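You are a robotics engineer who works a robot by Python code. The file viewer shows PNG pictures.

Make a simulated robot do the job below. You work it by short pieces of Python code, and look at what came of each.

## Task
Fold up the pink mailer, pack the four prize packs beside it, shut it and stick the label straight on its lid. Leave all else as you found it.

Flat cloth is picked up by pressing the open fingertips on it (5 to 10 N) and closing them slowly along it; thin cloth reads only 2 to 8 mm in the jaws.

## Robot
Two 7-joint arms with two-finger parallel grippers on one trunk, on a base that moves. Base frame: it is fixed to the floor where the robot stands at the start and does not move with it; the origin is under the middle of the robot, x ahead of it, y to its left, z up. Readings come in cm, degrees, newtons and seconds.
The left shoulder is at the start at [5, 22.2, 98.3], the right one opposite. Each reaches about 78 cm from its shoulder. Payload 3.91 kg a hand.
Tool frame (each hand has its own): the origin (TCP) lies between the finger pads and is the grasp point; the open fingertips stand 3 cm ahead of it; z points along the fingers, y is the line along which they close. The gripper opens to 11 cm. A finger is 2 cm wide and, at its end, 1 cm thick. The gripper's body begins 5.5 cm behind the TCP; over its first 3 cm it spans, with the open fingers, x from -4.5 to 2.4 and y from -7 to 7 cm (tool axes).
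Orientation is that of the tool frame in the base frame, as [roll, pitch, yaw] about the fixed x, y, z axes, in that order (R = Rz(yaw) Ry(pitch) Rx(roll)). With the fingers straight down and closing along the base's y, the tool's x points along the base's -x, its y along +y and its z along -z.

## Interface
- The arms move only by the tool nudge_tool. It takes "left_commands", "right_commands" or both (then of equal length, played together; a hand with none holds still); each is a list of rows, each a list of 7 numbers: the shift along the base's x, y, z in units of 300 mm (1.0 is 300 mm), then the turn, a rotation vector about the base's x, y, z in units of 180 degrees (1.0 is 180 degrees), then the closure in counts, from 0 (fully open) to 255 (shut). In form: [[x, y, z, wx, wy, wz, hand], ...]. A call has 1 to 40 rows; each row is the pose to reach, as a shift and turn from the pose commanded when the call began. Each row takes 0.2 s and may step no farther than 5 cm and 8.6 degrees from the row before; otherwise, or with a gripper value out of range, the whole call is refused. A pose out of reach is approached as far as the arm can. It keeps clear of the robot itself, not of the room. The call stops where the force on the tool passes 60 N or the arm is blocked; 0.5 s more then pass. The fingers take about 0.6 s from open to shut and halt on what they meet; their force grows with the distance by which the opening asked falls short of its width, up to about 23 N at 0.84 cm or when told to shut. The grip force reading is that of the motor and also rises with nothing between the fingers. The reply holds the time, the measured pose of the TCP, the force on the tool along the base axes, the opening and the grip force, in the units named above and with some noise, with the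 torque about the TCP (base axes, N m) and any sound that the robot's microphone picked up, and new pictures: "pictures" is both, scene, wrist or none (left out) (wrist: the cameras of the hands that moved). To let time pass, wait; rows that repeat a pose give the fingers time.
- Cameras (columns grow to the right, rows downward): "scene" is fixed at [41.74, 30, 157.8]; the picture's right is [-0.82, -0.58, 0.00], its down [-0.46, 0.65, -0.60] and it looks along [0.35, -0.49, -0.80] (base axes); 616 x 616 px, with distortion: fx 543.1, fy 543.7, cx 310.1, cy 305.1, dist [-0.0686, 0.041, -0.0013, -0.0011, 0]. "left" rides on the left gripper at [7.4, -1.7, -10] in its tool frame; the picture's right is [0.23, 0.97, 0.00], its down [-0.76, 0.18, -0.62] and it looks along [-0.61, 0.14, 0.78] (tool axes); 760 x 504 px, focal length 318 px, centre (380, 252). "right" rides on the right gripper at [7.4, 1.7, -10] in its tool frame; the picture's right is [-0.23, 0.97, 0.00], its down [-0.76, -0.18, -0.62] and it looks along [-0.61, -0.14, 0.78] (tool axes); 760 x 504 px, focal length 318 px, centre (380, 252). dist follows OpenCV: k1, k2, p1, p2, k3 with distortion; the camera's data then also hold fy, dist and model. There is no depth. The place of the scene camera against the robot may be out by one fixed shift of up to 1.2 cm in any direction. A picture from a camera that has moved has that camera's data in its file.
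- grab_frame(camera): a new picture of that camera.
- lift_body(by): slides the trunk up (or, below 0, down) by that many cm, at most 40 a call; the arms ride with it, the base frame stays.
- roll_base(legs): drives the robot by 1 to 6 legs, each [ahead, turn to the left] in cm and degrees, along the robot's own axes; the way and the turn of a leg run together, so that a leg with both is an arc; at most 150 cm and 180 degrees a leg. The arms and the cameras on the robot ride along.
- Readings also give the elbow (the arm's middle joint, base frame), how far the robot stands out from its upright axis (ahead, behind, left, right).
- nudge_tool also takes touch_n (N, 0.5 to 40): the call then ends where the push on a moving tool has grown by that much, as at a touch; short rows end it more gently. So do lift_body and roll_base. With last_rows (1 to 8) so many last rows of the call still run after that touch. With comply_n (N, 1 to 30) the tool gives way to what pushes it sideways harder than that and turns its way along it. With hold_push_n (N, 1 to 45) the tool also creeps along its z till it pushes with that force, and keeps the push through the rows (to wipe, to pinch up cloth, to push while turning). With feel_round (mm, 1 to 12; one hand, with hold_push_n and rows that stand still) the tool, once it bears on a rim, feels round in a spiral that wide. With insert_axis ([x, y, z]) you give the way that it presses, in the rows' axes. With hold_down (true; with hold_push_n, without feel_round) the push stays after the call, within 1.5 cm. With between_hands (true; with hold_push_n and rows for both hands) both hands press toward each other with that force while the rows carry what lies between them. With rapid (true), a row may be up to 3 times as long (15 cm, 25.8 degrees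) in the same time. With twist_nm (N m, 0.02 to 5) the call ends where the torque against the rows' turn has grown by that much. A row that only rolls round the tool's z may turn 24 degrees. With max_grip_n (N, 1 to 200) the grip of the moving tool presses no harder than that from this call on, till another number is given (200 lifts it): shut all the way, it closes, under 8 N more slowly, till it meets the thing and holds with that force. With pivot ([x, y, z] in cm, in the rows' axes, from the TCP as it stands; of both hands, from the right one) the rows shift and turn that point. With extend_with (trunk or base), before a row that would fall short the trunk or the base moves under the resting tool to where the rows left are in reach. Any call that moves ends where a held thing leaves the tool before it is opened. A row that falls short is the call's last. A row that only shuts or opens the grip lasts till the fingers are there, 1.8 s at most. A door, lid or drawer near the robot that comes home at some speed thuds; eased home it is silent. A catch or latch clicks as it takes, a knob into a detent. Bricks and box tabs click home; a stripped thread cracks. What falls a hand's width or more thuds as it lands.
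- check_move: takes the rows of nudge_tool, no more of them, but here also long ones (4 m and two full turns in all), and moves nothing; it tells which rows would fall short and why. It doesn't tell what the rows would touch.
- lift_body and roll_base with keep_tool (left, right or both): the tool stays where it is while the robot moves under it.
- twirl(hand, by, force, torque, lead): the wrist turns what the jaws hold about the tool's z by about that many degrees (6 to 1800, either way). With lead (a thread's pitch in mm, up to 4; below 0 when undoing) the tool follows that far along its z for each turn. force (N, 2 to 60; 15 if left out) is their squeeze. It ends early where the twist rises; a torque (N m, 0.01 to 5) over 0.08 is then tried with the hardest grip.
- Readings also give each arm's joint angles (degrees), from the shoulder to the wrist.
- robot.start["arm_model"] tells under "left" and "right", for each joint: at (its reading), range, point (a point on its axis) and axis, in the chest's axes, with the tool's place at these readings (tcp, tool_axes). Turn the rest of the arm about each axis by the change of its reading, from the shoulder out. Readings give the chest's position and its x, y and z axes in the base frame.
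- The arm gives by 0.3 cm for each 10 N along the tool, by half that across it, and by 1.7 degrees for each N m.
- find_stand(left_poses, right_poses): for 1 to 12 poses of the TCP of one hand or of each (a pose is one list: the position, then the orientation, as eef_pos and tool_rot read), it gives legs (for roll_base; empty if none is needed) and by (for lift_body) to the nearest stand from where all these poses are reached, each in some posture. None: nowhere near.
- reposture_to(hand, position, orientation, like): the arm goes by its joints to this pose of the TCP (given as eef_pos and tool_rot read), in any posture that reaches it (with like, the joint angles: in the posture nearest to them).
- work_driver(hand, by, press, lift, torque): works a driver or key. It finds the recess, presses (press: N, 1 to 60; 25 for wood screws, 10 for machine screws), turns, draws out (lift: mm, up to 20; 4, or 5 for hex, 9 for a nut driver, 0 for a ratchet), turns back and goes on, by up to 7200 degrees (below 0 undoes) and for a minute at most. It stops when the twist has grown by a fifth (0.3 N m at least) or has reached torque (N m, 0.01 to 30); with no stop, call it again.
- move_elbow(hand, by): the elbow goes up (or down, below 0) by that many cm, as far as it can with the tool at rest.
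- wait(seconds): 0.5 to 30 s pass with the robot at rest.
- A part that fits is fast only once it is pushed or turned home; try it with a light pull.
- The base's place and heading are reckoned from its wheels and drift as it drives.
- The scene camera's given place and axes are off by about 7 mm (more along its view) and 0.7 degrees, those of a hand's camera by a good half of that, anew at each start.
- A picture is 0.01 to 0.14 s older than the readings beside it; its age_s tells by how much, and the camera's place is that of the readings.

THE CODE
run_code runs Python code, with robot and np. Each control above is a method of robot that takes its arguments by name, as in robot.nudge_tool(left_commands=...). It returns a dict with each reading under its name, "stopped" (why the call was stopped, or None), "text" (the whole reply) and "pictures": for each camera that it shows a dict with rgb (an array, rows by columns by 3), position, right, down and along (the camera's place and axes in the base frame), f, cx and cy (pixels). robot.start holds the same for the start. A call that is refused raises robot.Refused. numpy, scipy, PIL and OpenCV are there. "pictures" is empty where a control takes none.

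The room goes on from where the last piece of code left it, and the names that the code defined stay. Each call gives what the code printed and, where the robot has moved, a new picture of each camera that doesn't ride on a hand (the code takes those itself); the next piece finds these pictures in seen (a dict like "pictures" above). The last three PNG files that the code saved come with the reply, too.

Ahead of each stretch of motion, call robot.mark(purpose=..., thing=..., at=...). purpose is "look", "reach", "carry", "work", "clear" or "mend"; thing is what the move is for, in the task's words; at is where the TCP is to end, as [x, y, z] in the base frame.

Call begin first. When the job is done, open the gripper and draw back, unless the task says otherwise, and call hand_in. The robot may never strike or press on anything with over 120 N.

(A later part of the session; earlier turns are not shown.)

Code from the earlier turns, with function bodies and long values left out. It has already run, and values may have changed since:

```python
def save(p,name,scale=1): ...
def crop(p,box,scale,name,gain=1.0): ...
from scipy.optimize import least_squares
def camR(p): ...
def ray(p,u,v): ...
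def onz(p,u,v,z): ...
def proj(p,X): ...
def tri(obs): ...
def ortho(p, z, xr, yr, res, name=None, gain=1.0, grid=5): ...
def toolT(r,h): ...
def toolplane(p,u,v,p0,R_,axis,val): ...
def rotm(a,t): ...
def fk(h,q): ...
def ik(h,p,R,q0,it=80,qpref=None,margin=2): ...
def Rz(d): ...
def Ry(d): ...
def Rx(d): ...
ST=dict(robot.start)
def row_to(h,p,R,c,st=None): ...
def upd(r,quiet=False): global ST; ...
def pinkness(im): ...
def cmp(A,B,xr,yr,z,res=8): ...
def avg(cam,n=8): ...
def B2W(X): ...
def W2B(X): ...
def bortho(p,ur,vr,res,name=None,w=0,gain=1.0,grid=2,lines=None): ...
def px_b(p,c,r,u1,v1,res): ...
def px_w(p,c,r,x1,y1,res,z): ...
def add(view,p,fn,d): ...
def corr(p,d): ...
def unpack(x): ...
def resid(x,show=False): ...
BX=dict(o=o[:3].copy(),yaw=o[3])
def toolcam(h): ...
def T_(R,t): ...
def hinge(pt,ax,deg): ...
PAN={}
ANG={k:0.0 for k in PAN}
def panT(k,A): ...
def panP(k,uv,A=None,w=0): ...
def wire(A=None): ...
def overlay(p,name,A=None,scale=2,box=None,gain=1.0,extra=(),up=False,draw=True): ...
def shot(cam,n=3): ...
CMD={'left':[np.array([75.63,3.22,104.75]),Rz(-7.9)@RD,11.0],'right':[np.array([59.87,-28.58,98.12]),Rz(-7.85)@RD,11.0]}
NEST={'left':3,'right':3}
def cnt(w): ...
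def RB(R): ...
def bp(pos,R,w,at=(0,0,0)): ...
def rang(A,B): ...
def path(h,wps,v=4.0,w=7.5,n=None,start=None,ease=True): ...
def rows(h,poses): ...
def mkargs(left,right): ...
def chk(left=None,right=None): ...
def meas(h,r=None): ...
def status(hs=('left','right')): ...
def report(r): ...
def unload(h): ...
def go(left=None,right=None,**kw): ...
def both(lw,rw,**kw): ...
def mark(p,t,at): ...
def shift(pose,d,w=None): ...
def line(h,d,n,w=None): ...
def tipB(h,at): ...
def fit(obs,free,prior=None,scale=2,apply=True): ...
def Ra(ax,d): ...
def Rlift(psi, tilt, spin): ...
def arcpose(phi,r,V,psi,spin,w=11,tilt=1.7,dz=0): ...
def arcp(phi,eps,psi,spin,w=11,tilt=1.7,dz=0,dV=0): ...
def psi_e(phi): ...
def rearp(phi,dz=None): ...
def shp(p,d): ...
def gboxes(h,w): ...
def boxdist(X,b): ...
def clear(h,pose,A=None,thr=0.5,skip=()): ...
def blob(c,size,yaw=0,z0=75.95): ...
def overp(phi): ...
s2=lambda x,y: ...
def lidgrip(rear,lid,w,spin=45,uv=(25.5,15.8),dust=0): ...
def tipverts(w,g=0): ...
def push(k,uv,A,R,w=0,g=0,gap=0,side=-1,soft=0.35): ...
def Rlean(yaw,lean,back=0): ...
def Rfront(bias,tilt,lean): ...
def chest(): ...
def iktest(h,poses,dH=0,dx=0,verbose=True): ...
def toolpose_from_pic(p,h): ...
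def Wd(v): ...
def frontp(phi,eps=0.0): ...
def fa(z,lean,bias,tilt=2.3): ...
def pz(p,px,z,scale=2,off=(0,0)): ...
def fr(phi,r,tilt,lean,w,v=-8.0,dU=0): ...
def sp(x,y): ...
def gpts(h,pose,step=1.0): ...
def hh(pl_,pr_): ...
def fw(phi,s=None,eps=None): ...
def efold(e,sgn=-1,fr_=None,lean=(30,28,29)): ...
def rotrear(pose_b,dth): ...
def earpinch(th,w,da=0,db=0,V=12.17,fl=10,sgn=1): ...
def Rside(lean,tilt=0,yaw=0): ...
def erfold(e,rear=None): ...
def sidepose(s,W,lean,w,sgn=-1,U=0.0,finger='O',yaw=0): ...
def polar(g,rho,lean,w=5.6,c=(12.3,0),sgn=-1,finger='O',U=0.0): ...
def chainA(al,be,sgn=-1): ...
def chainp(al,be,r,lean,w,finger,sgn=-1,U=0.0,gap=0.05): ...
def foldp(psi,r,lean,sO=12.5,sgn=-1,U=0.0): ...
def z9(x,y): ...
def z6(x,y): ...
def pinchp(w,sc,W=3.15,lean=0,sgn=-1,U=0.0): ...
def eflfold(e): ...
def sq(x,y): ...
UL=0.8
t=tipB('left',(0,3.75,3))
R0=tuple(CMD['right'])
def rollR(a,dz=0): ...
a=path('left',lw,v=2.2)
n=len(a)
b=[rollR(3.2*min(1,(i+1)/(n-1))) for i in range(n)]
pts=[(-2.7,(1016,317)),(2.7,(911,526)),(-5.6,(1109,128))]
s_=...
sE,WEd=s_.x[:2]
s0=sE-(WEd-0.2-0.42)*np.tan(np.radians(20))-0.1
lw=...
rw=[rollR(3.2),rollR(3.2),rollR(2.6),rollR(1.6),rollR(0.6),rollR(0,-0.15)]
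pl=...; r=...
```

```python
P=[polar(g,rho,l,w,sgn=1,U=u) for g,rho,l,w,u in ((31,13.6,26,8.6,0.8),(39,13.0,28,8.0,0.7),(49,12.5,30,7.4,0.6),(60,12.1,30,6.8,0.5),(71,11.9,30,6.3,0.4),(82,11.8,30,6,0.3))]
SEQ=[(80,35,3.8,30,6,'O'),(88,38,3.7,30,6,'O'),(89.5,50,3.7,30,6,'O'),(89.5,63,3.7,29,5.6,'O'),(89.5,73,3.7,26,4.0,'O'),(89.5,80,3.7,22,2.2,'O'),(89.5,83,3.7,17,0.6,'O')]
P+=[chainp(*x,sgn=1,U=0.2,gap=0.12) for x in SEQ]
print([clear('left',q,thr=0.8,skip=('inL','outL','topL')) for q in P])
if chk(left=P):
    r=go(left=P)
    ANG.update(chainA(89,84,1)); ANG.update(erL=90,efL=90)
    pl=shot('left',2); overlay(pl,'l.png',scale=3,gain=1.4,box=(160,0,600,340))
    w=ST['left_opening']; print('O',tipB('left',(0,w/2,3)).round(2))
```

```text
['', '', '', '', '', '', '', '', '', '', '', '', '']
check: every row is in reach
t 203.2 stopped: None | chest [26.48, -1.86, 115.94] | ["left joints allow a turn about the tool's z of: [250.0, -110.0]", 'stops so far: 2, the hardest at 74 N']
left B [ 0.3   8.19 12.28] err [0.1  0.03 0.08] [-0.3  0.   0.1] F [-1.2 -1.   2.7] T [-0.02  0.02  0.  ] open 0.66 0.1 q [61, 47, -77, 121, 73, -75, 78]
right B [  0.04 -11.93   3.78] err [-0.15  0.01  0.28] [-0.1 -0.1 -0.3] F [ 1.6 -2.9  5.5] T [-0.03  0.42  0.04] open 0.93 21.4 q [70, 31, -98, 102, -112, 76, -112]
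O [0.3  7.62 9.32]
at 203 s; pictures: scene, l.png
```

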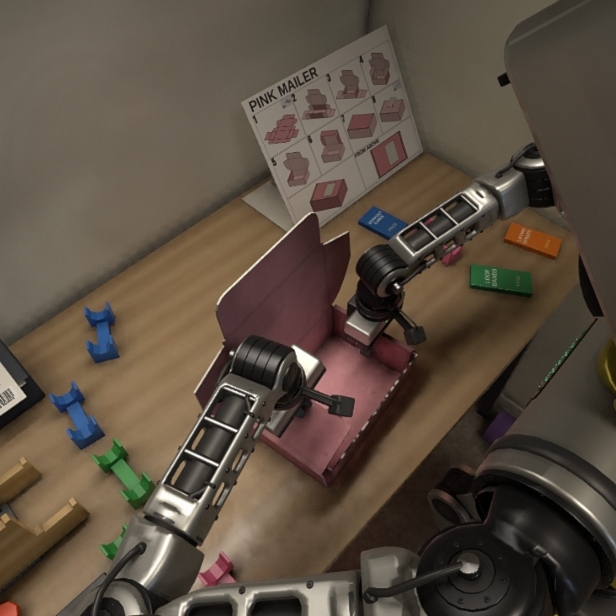

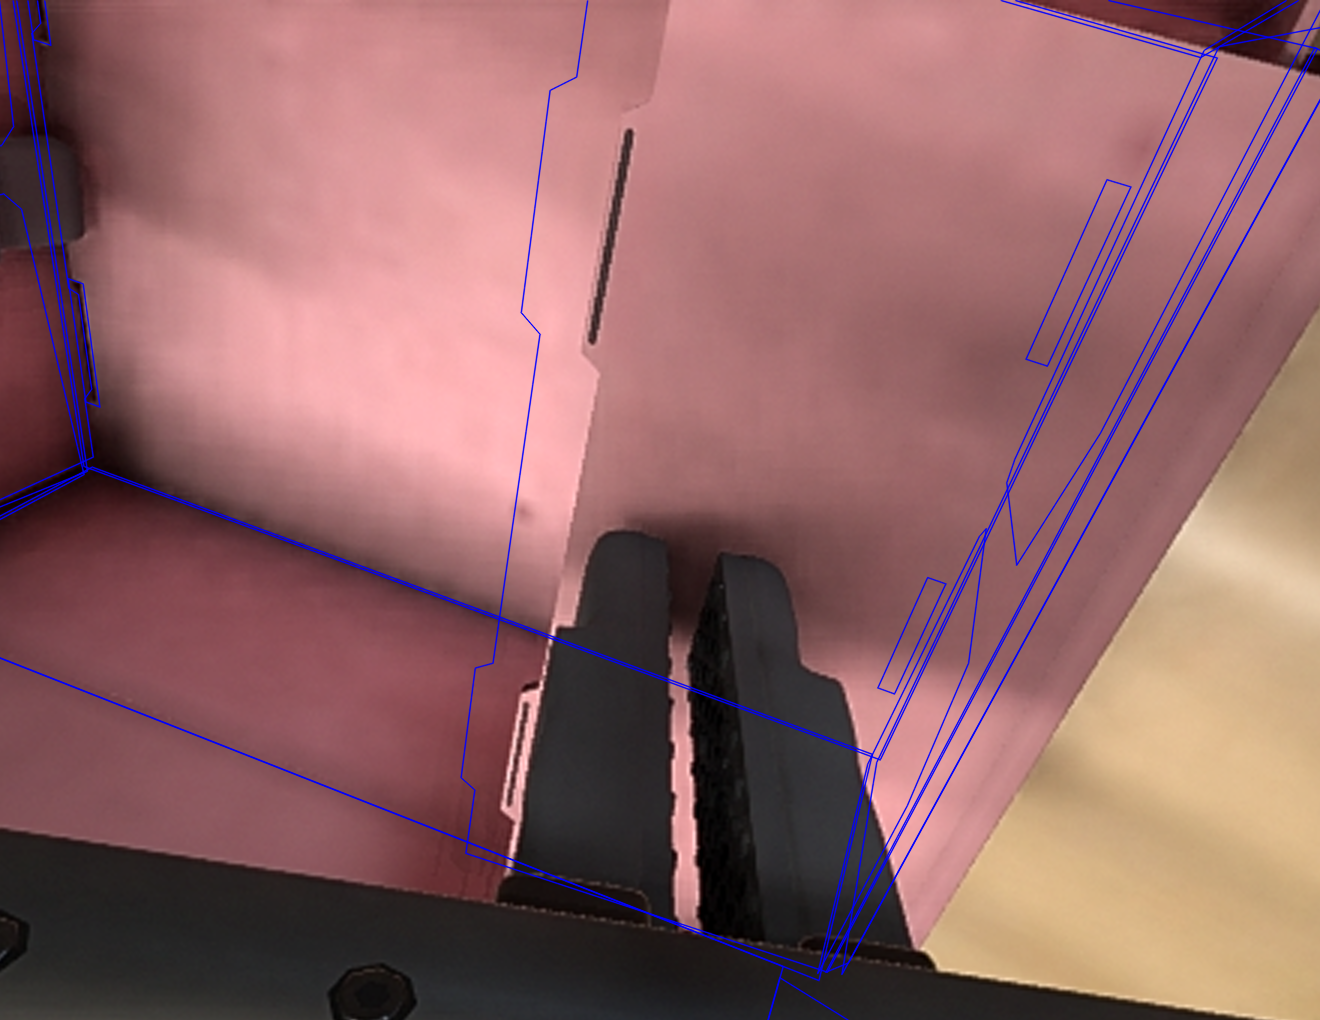

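```python
import time, inspect
pl=shot('left'); ps_=shot('scene'); pr=shot('right')
overlay(pl,'a.png',scale=2,draw=False)
overlay(ps_,'b.png',scale=2,draw=False)
overlay(pr,'c.png',scale=2,draw=False)
status()
```

```text
left B [ 0.3   8.19 12.28] err [0.1  0.03 0.08] [-0.3  0.   0.1] F [-1.2 -1.   2.7] T [-0.02  0.02  0.  ] open 0.66 0.1 q [61, 47, -77, 121, 73, -75, 78]
right B [  0.04 -11.93   3.78] err [-0.15  0.01  0.28] [-0.1 -0.1 -0.3] F [ 1.6 -2.9  5.5] T [-0.03  0.42  0.04] open 0.93 21.4 q [70, 31, -98, 102, -112, 76, -112]
at 203 s; pictures: a.png, b.png, c.png
```

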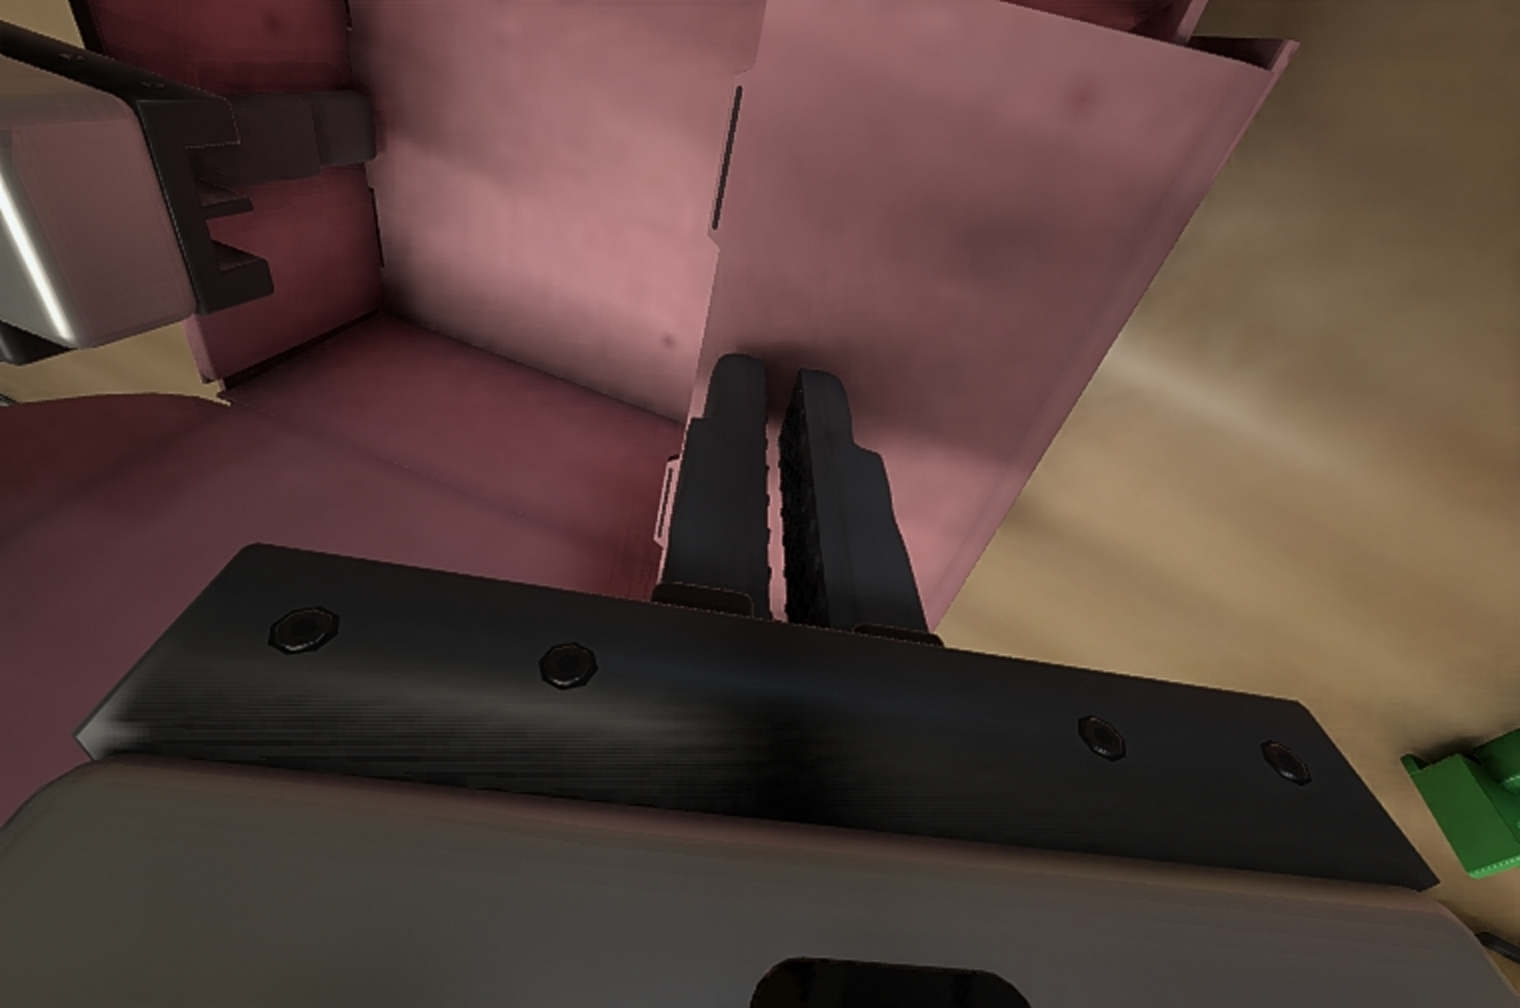

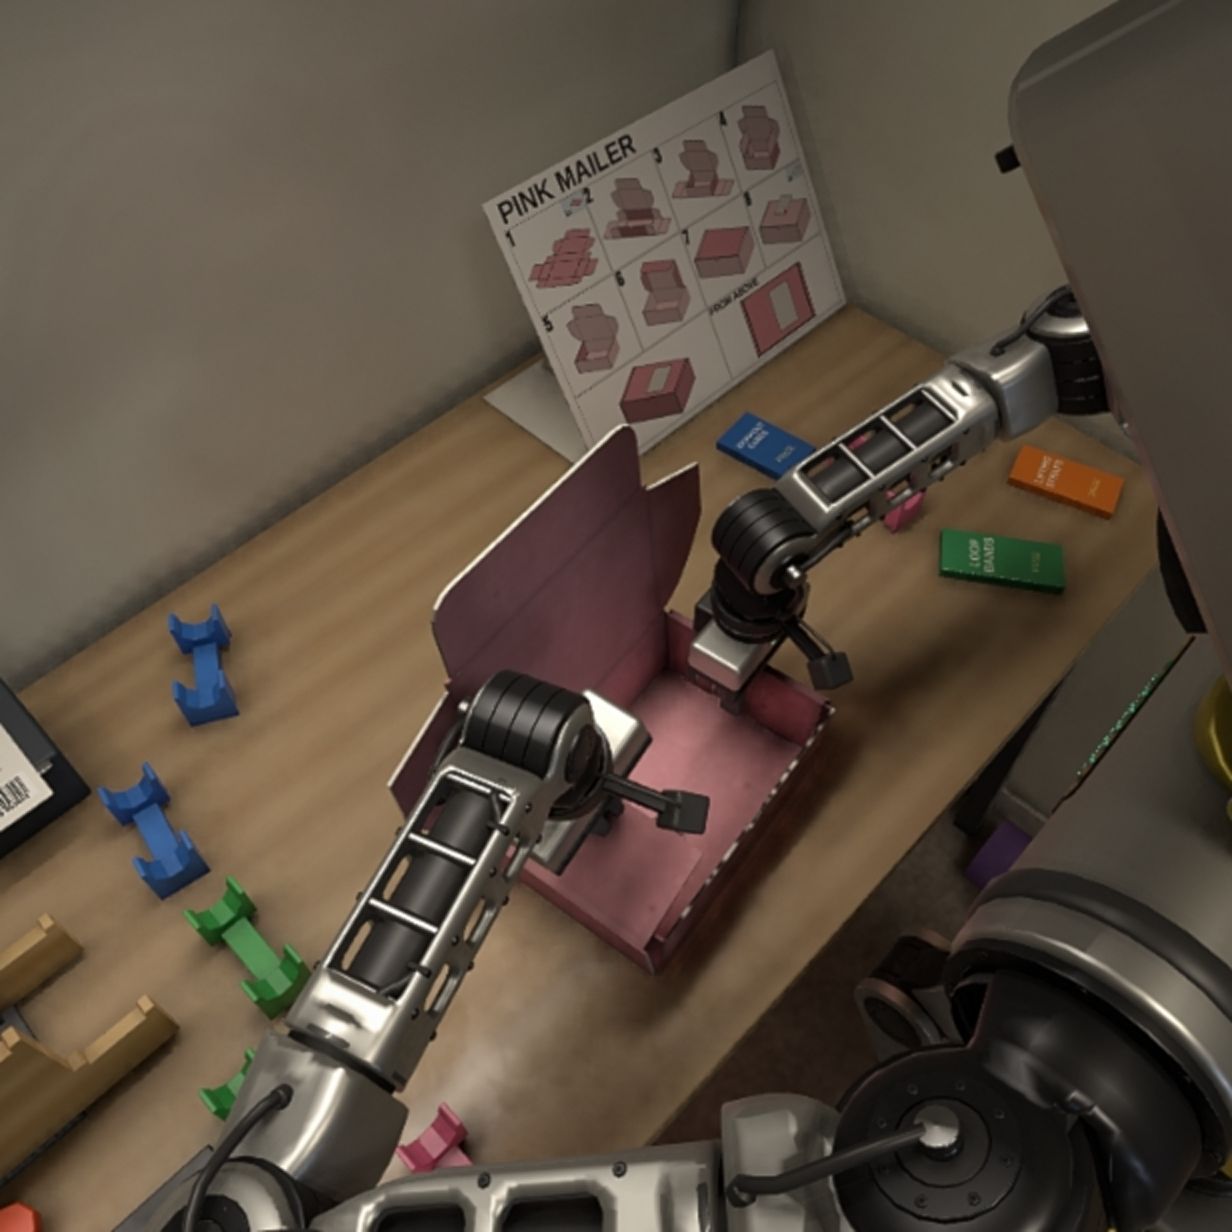

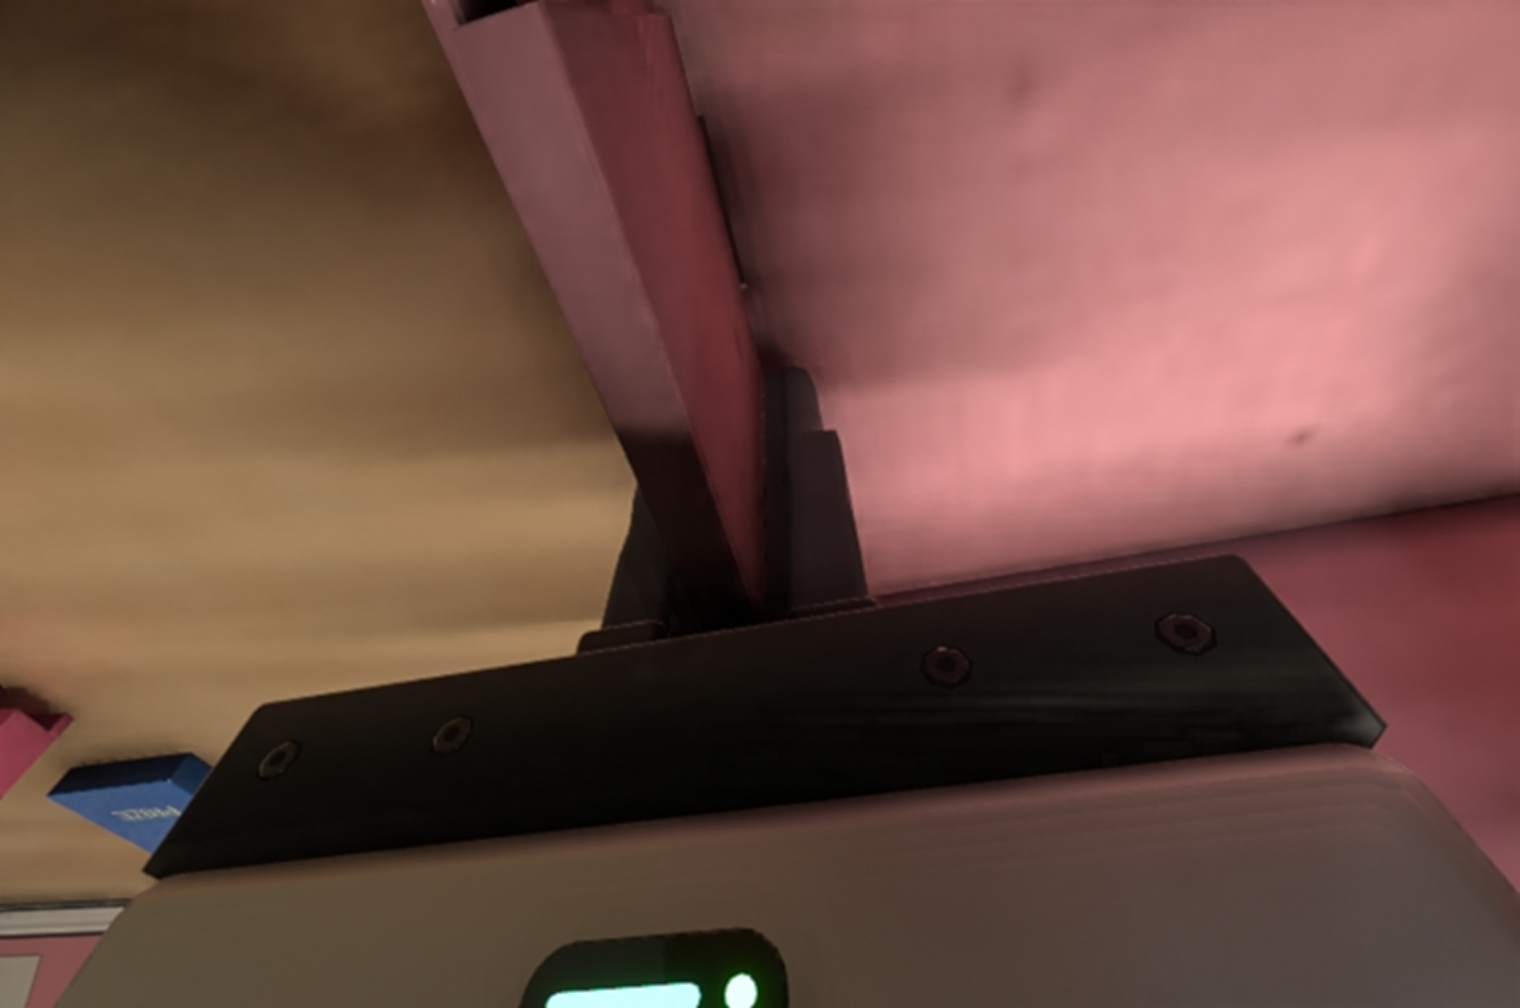

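```python
for k in ['outL','topL','inL','lid','tuck','dustL','dustR','front','rear']: print(k,PAN[k])
A=dict(ANG); A.update(outL=80,topL=45,inL=45)
overlay(pl,'a.png',A,scale=2)
```

```text
outL ('base', (0, 12.3), (1, 0, 0), [(8, 12.3), (8, 20.17), (-8, 20.17), (-8, 12.3)])
topL ('outL', (0, 20.17), (1, 0, 0), [(7.65, 20.17), (7.65, 20.8), (-7.65, 20.8), (-7.65, 20.17)])
inL ('topL', (0, 20.8), (1, 0, 0), [(7.65, 20.8), (7.3, 28.41), (5.6, 28.41), (5.4, 28.7), (2.9, 28.7), (2.7, 28.41), (-2.7, 28.41), (-2.9, 28.7), (-5.4, 28.7), (-5.6, 28.41), (-7.3, 28.41), (-7.65, 20.8)])
lid ('rear', (15.65, 0), (0, -1, 0), [(15.65, 11.25), (31.05, 11.25), (31.05, -11.25), (15.65, -11.25)])
tuck ('lid', (31.05, 0), (0, -1, 0), [(31.05, 10.7), (36.3, 10.7), (37.7, 10.1), (38.3, 8.7), (38.3, -8.7), (37.7, -10.1), (36.3, -10.7), (31.05, -10.7)])
dustL ('lid', (0, 11.25), (1, 0, 0), [(30.4, 11.25), (28.07, 18.08), (22.5, 18.1), (19.2, 16.0), (17.9, 14.9), (16.5, 13.2), (15.95, 11.25)])
dustR ('lid', (0, -11.25), (-1, 0, 0), [(30.4, -11.25), (28.07, -18.08), (22.5, -18.1), (19.2, -16.0), (17.9, -14.9), (16.5, -13.2), (15.95, -11.25)])
front ('base', (-7.85, 0), (0, 1, 0), [(-7.85, 12.05), (-15.65, 12.05), (-15.65, 1.05), (-14.65, 0), (-15.65, -1.05), (-15.65, -12.05), (-7.85, -12.05)])
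rear ('base', (7.85, 0), (0, -1, 0), [(7.85, 12.05), (15.65, 12.05), (15.65, -12.05), (7.85, -12.05)])
at 203 s; pictures: a.png
```

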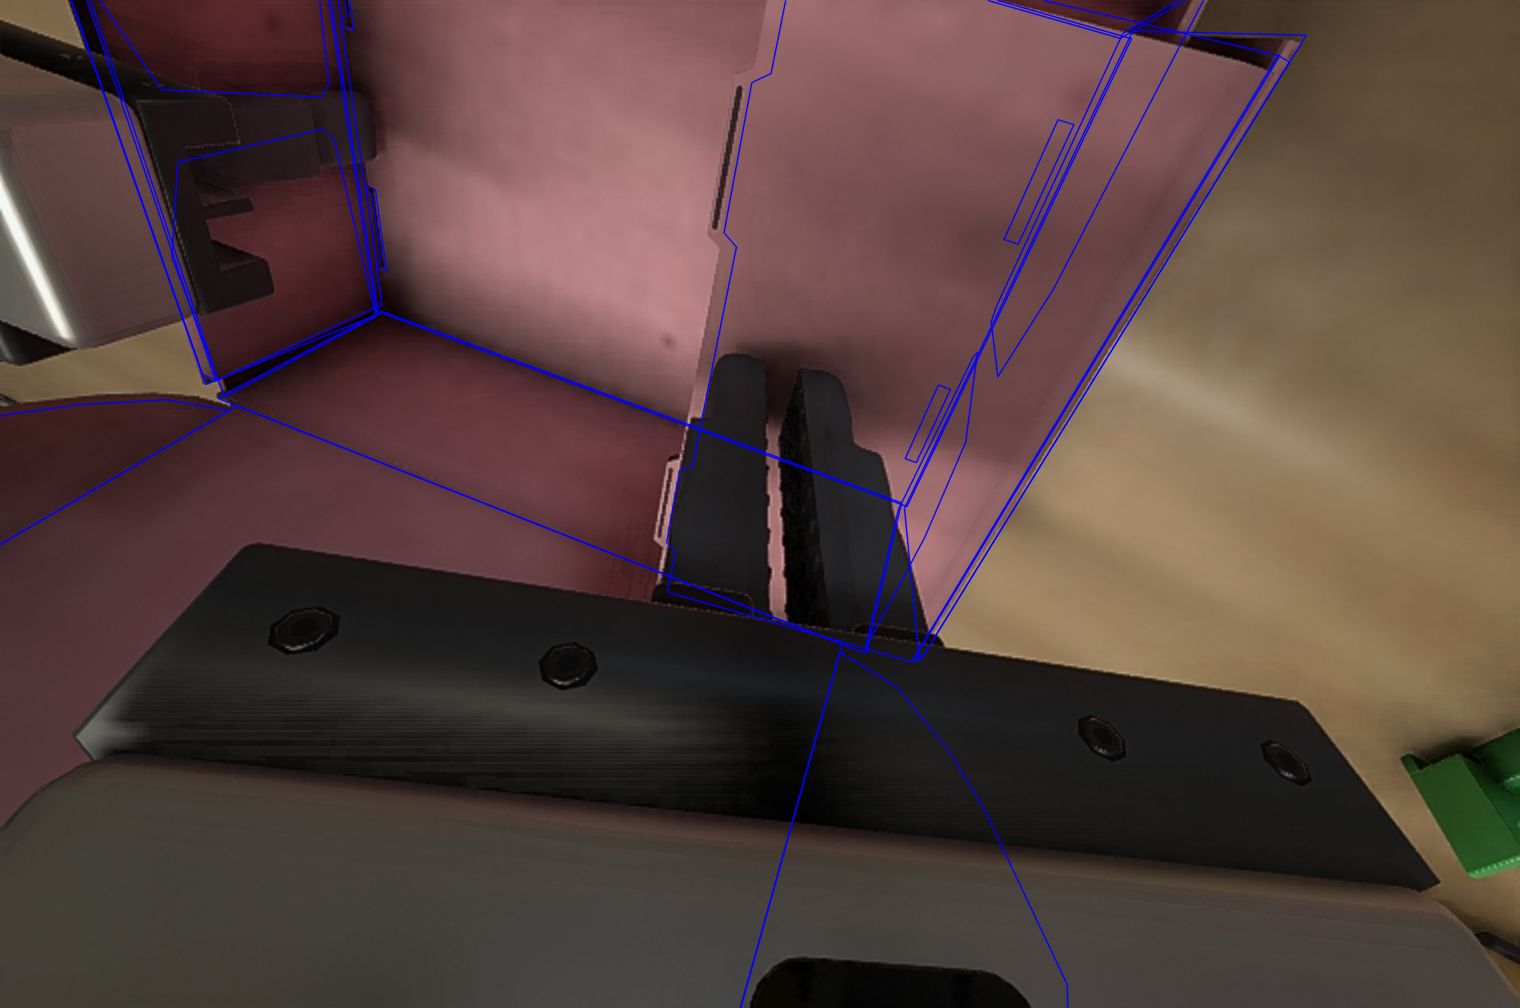

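```python
ANG.update(outL=80,topL=45,inL=45)
fit([(pl,'outL',(-8,20.17),(1298,42)),(pl,'inL',(-5.4,28.7),(735,72)),(pl,'inL',(-2.9,28.7),(709,234)),(pl,'inL',(2.9,28.7),(668,459)),(pl,'inL',(5.4,28.7),(655,538))],['outL','topL','inL'],prior={'topL':3,'inL':3})
print(panP('inL',[(0,20.8),(0,28.41)],w=-0.27).round(2), panP('outL',[(0,20.17)],w=-0.27).round(2))
w=0.66
print('O tip',tipB('left',(0,w/2,3)).round(2),'O tip outer',tipB('left',(0,w/2+0.92,3)).round(2),'I tip',tipB('left',(0,-w/2,3)).round(2),tipB('left',(0,-w/2-0.92,3)).round(2))
```

```text
fit {'outL': 81.89, 'topL': 46.2, 'inL': 42.17} res [-4.0, -5.9, 0.4, 2.6, 0.5, -3.3, 0.6, 3.1, 0.8, 0.0]
[[ 0.   13.06  8.45]
 [ 0.    5.56  9.74]] [[ 0.   13.63  7.71]]
O tip [0.3  7.62 9.32] O tip outer [0.3  8.5  9.04] I tip [0.31 6.99 9.51] [0.31 6.11 9.79]
at 203 s; pictures: none, as the robot has not moved
```

```python
def sidetip(h,sgn,finger):
    w=ST[h+'_opening']; y=sgn*w/2*(1 if finger=='O' else -1); return tipB(h,(0,y,3))
L=[sidepose(7.05,9.42,12,0.66,1,U=0.25,finger='I'),sidepose(7.1,9.33,6,0.66,1,U=0.2,finger='I'),sidepose(7.15,9.25,1,0.66,1,U=0.15,finger='I')]
ws=np.linspace(0.66,8.3,15)[1:]
for i,w in enumerate(ws):
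    L.append(sidepose(7.15,9.25-0.1*i/13,0 if w<5.5 else (w-5.5)*1.2,w,1,U=0.1,finger='I'))
for q in L[::4]+[L[-1]]: print(clear('left',q,skip=('inL','topL')),hh(q,tuple(CMD['right'])))
if chk(left=L):
    mark('work','left inner wall of the mailer',L[-1][0])
    r=go(left=L)
    pl=shot('left'); overlay(pl,'a.png',scale=2)
    print(sidetip('left',1,'I'),sidetip('left',1,'O'))
```

```text
(10.2, 'body2')
 (8.8, 'body2')
 (9.9, 'body2')
 (11.1, 'body2')
 (12.2, 'body')
 (12.2, 'body')
check: every row is in reach
t 207.6 stopped: None | chest [26.5, -1.86, 115.94] | ["left joints allow a turn about the tool's z of: [250.0, -90.0]", 'stops so far: 2, the hardest at 74 N']
left B [ 0.08 11.77 11.97] err [-0.01  0.23  0.06] [-0.  0.  0.] F [ 0.6 -0.6  1.2] T [-0.05 -0.03  0.07] open 8.35 0.1 q [65, 46, -80, 120, 72, -88, 81]
right B [ -0.   -12.     3.79] err [-0.19 -0.06  0.29] [-0.  -0.1 -0.2] F [ 0.4 -1.5  5.2] T [-0.14  0.02  0.01] open 0.93 22.0 q [70, 31, -98, 102, -112, 76, -112]
[0.08125554 7.42825119 9.22288463] [ 0.08054291 15.76355372  8.72767641]
at 208 s; pictures: scene, a.png
```

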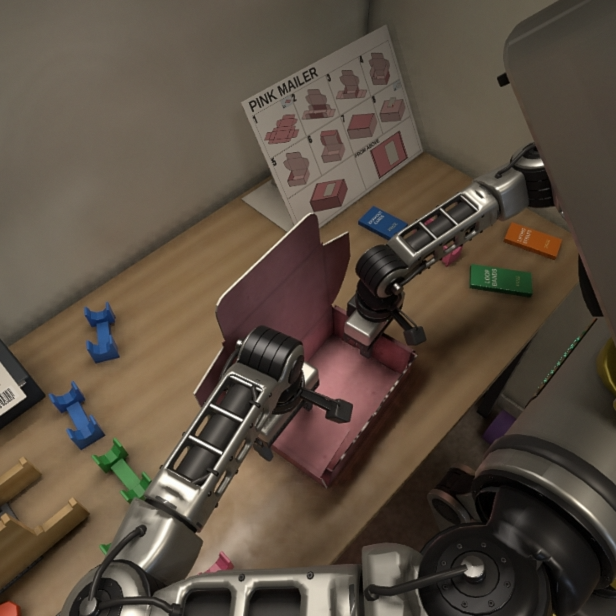

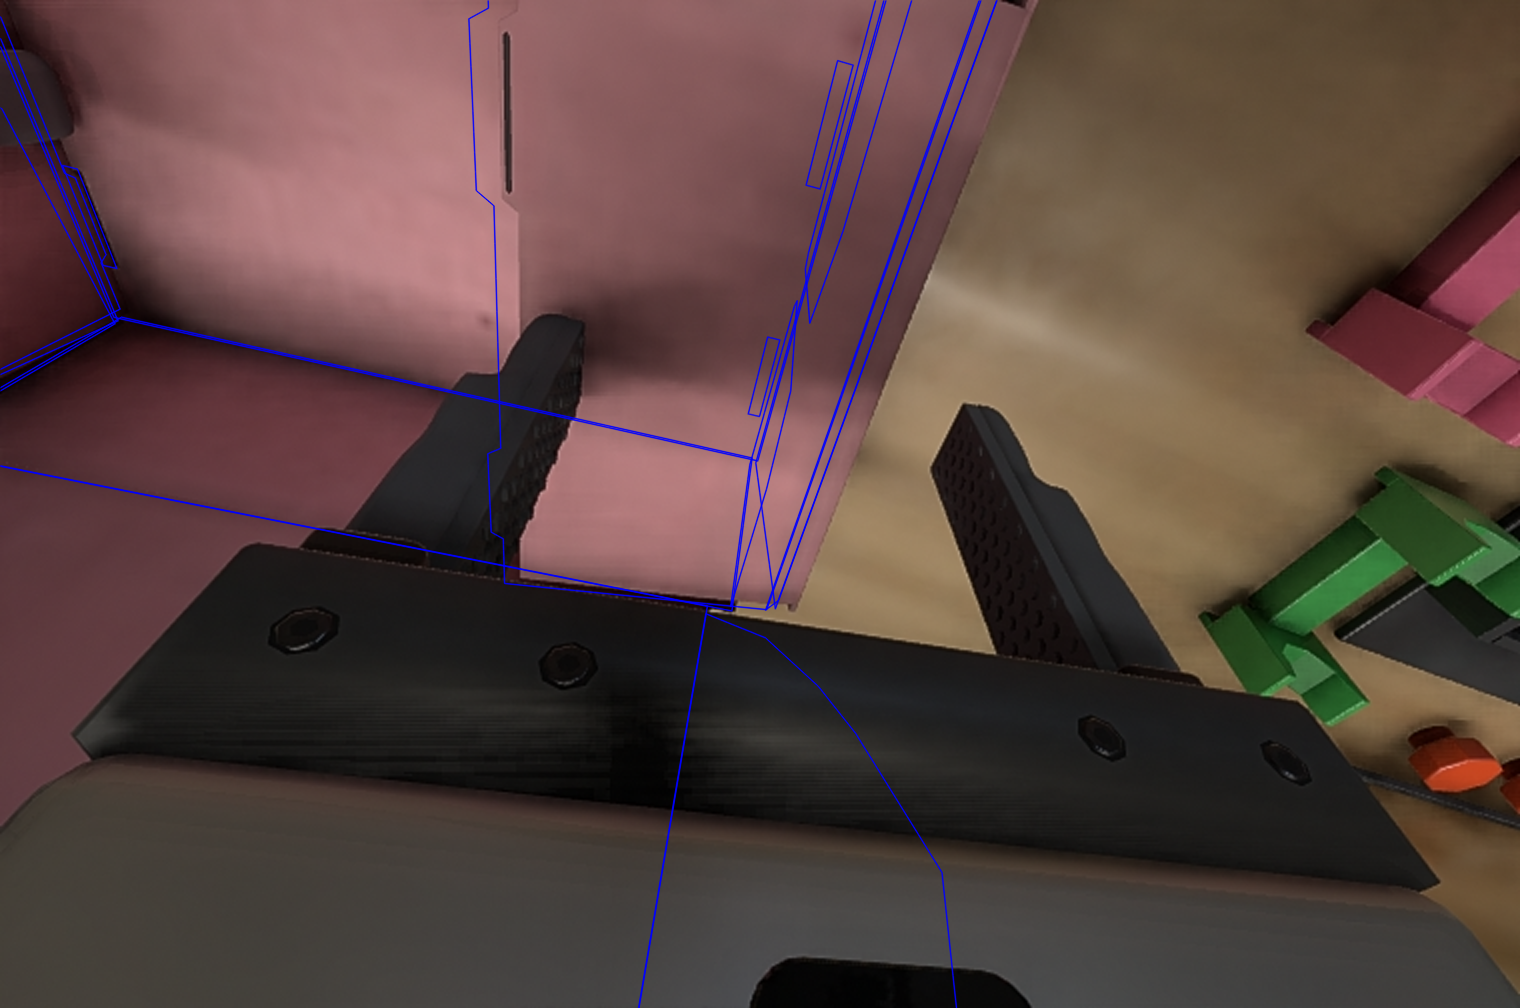

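```python
S_=lambda s,W,l,w: sidepose(s,W,l,w,1,U=0.05,finger='I')
L=[S_(7.4,9.1,9,8.3),S_(7.45,8.95,15,8.2),S_(7.45,8.8,20,7.8),S_(7.4,8.6,21,7.1),S_(7.3,8.35,20,6.55),S_(7.1,8.0,17,6.15)]
for psi,r_,l in [(97,4.75,13.5),(106,4.95,10.5),(115,5.2,8),(123,5.5,6),(131,5.85,4),(139,6.15,2.8),(146,6.45,2),(152,6.7,1.5),(158,6.9,1.5),(163,7.1,1.5)]:
    L.append(foldp(psi,r_,l,sO=12.92+max(0,psi-130)/33*0.08,sgn=1,U=0.0))
for q in L:
    p,R,w=q; print(W2B(p+R@np.array([0,-w/2,3])).round(2),W2B(p+R@np.array([0,w/2,3])).round(2),round(w,2),clear('left',q,skip=('inL','topL','outL')),hh(q,tuple(CMD['right'])))
if chk(left=L):
    mark('work','left inner wall of the mailer',L[-1][0])
    r=go(left=L,touch_n=8)
    pl=shot('left'); overlay(pl,'a.png',chainA(88,163,1),scale=2)
    print(sidetip('left',1,'I'),sidetip('left',1,'O'))
```

```text
[0.05 7.4  9.1 ] [ 0.05 15.6   7.8 ] 8.3  (12.7, 'body')
[0.05 7.45 8.95] [ 0.05 15.37  6.83] 8.2  (12.9, 'body')
[0.05 7.45 8.8 ] [ 0.05 14.78  6.13] 7.8  (12.9, 'body')
[0.05 7.4  8.6 ] [ 0.05 14.03  6.06] 7.1  (12.9, 'body')
[0.05 7.3  8.35] [ 0.05 13.45  6.11] 6.55  (12.8, 'body')
[0.05 7.1  8.  ] [ 0.05 12.98  6.2 ] 6.15  (12.6, 'body')
[0.   6.93 7.31] [-0.   12.92  5.87] 6.16  (12.5, 'body')
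[-0.    6.86  6.52] [ 0.   12.92  5.4 ] 6.16  (12.2, 'body')
[0.   6.89 5.68] [ 0.   12.92  4.83] 6.09  (11.9, 'body2')
[0.   6.96 4.87] [-0.   12.92  4.24] 5.99  (11.6, 'body2')
[-0.    7.14  4.01] [-0.   12.92  3.61] 5.79  (11.4, 'body')
[-0.    7.51  3.19] [-0.   12.94  2.92] 5.44  (11.4, 'body')
[0.   7.92 2.47] [ 0.   12.96  2.29] 5.04  (11.5, 'body')
[0.   8.37 1.88] [-0.   12.97  1.76] 4.6  (11.6, 'body')
[0.   8.93 1.39] [ 0.   12.99  1.28] 4.06  (11.9, 'body')
[-0.    9.43  0.98] [-0.   13.    0.89] 3.57  (12.2, 'body')
check: every row is in reach
t 211.9 stopped: None | chest [26.54, -1.81, 115.85] | ["left joints allow a turn about the tool's z of: [260.0, -130.0]", 'stops so far: 2, the hardest at 74 N']
left B [-0.24 11.17  4.02] err [-0.19 -0.1   0.08] [-0.2  0.2  0.1] F [ 0.3 -1.3  1.3] T [-0.07  0.01 -0.01] open 3.59 1.1 q [58, 42, -86, 113, 62, -81, 80]
right B [-1.000e-02 -1.198e+01  3.790e+00] err [-0.2  -0.04  0.29] [-0.  -0.1 -0.2] F [ 0.9 -0.6  4. ] T [-0.12  0.09  0.03] open 0.93 22.0 q [70, 31, -98, 102, -112, 76, -112]
[-0.24380188  9.2894567   1.07458927] [-0.25074341 12.8778699   0.9680881 ]
at 212 s; pictures: scene, a.png
```

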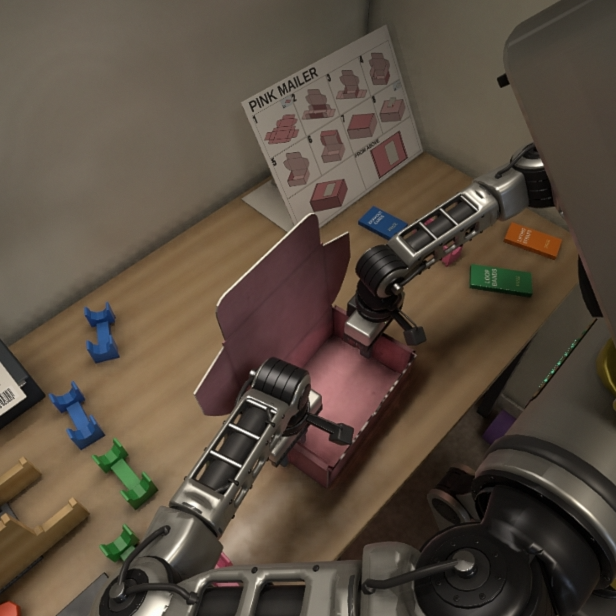

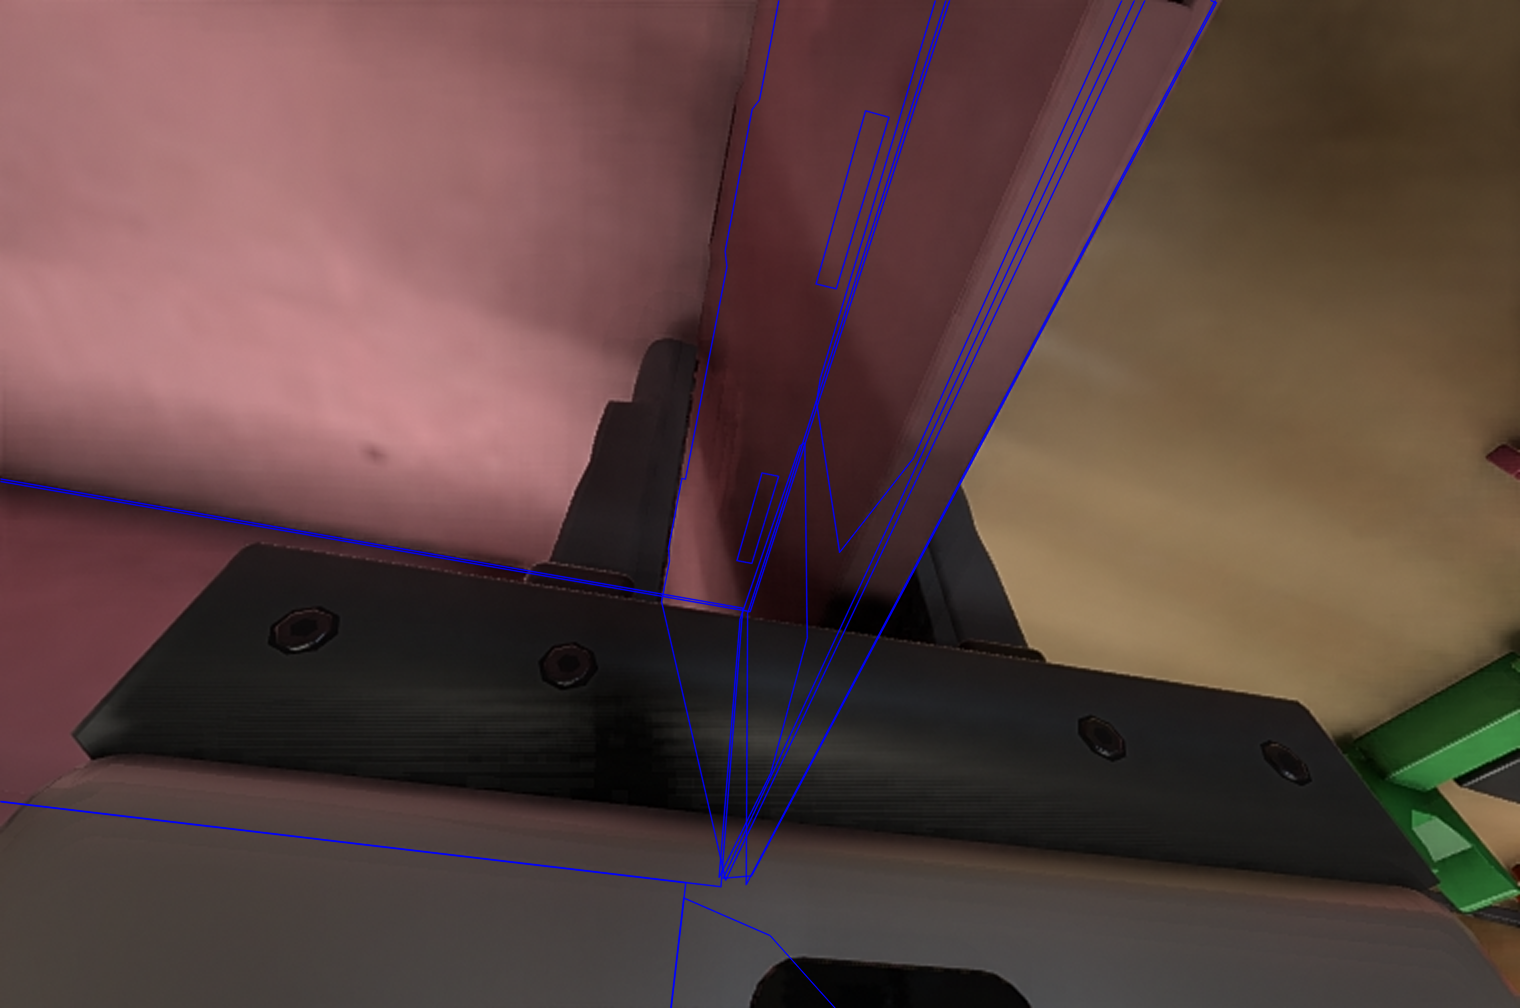

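```python
L=[pinchp(3.0,11.25,0.9,1.5,1),pinchp(2.3,11.5,0.92,1.4,1),pinchp(1.6,11.72,0.95,1.1,1),pinchp(0.8,11.88,1.0,0.7,1),pinchp(0,11.92,1.05,0.3,1),pinchp(0,11.92,1.05,0.3,1)]
mark('work','left inner wall of the mailer',L[-1][0])
r=go(left=L,touch_n=20,max_grip_n=200)
print(r['text'][-400:])
pl=shot('left'); overlay(pl,'a.png',chainA(90,180,1),scale=2)
print(sidetip('left',1,'I'),sidetip('left',1,'O'))
```

```text
t 213.7 stopped: None | chest [26.52, -1.78, 115.85] | ["left joints allow a turn about the tool's z of: [260.0, -120.0]", 'stops so far: 2, the hardest at 74 N']
left B [-0.07 12.13  4.01] err [-0.07  0.2  -0.04] [ 0.2 -0.1  0. ] F [-0.8  3.4  4.2] T [-0.01 -0.04  0.  ] open 0.92 23.4 q [58, 43, -87, 113, 61, -83, 79]
right B [ -0.02 -11.98   3.79] err [-0.21 -0.04  0.29] [-0.  -0.1 -0.3] F [ 0.6 -0.8  4.1] T [-0.06  0.01 -0.01] open 0.93 21.6 q [70, 31, -98, 102, -112, 76, -112]
5.9, -112.1]
right_elbow: [50.88, -41.22, 106.5]
left joints allow a turn about the tool's z of: [260.0, -120.0]
trunk travel left (down, up): [-40.1, 8.2]
robot x, y, heading: [26.31, -1.9, -7.8]
stands out: [43.3, 29.3, 46.9, 41.9]
chest position: [26.52, -1.78, 115.85]
chest axes: [[0.9906, -0.1365, 0.0006], [0.1365, 0.9906, -0.0002], [-0.0005, 0.0003, 1.0]]
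stops so far: 2, the hardest at 74 N
[-0.06512809 11.66804802  1.01081199] [-0.06520395 12.58804661  1.00920629]
at 214 s; pictures: scene, a.png
```

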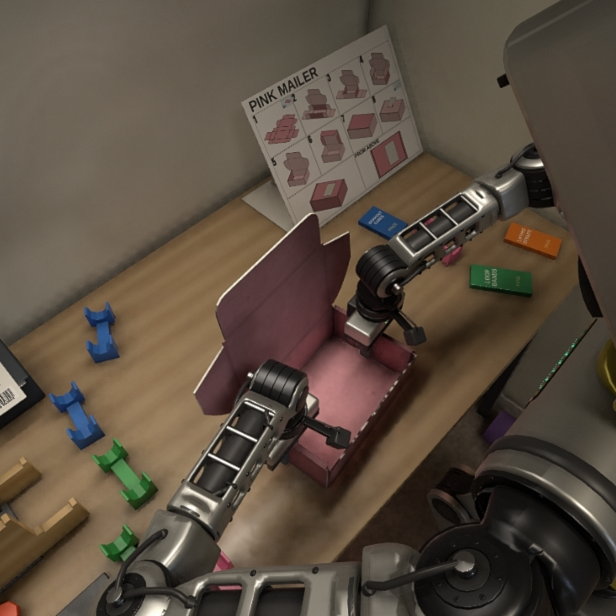

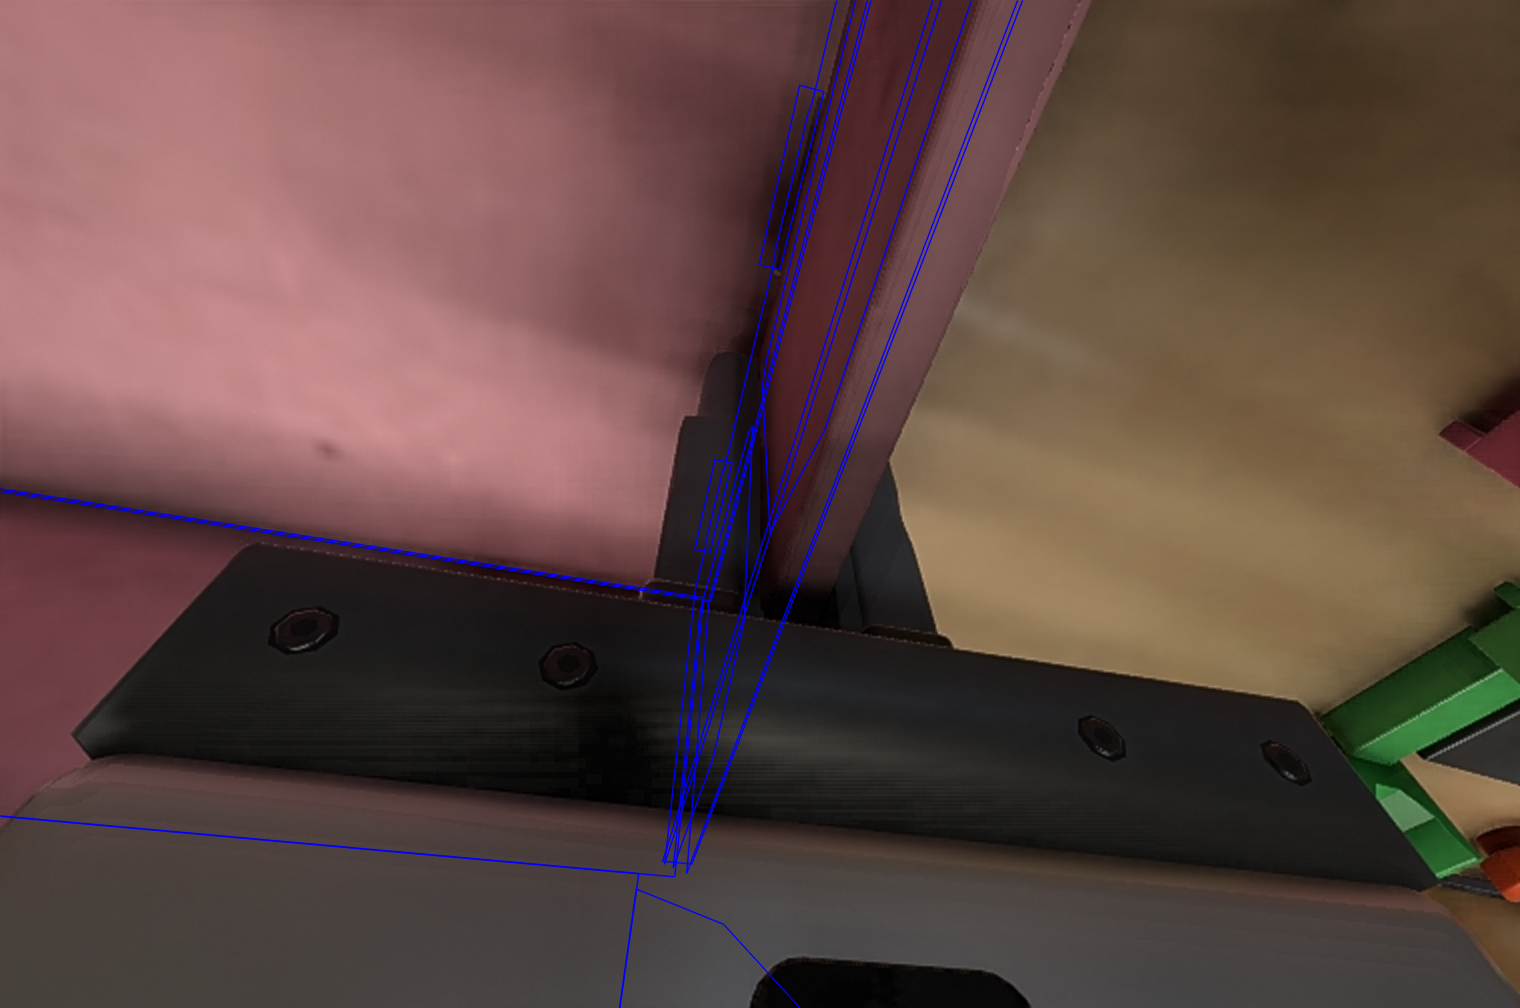

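```python
c=tuple(CMD['left'])
mark('work','left wall tabs of the mailer',c[0])
r=go(left=[c]*4,hold_push_n=24)
print([l for l in r['text'].split('\n') if 'heard' in l or 'sound' in l])
pl=shot('left'); overlay(pl,'a.png',scale=2,draw=False)
```

```text
t 214.8 stopped: None | chest [26.27, -1.89, 115.9] | ["left joints allow a turn about the tool's z of: [260.0, -130.0]", 'heard: click, click', 'stops so far: 2, the hardest at 74 N']
left B [-0.15 12.08  3.87] err [-0.06  0.1   0.7 ] [ 0.6 -0.1 -0.1] F [-4.1  6.7 23.5] T [ 0.21  0.1  -0.04] open 0.92 23.8 q [58, 42, -87, 113, 61, -83, 79]
right B [ -0.02 -11.99   3.79] err [-0.21 -0.05  0.29] [-0.  -0.1 -0.3] F [2.4 0.3 3.9] T [-0.01  0.09  0.01] open 0.93 21.6 q [70, 31, -98, 102, -112, 76, -112]
['heard: click, click']
at 215 s; pictures: scene, a.png
```

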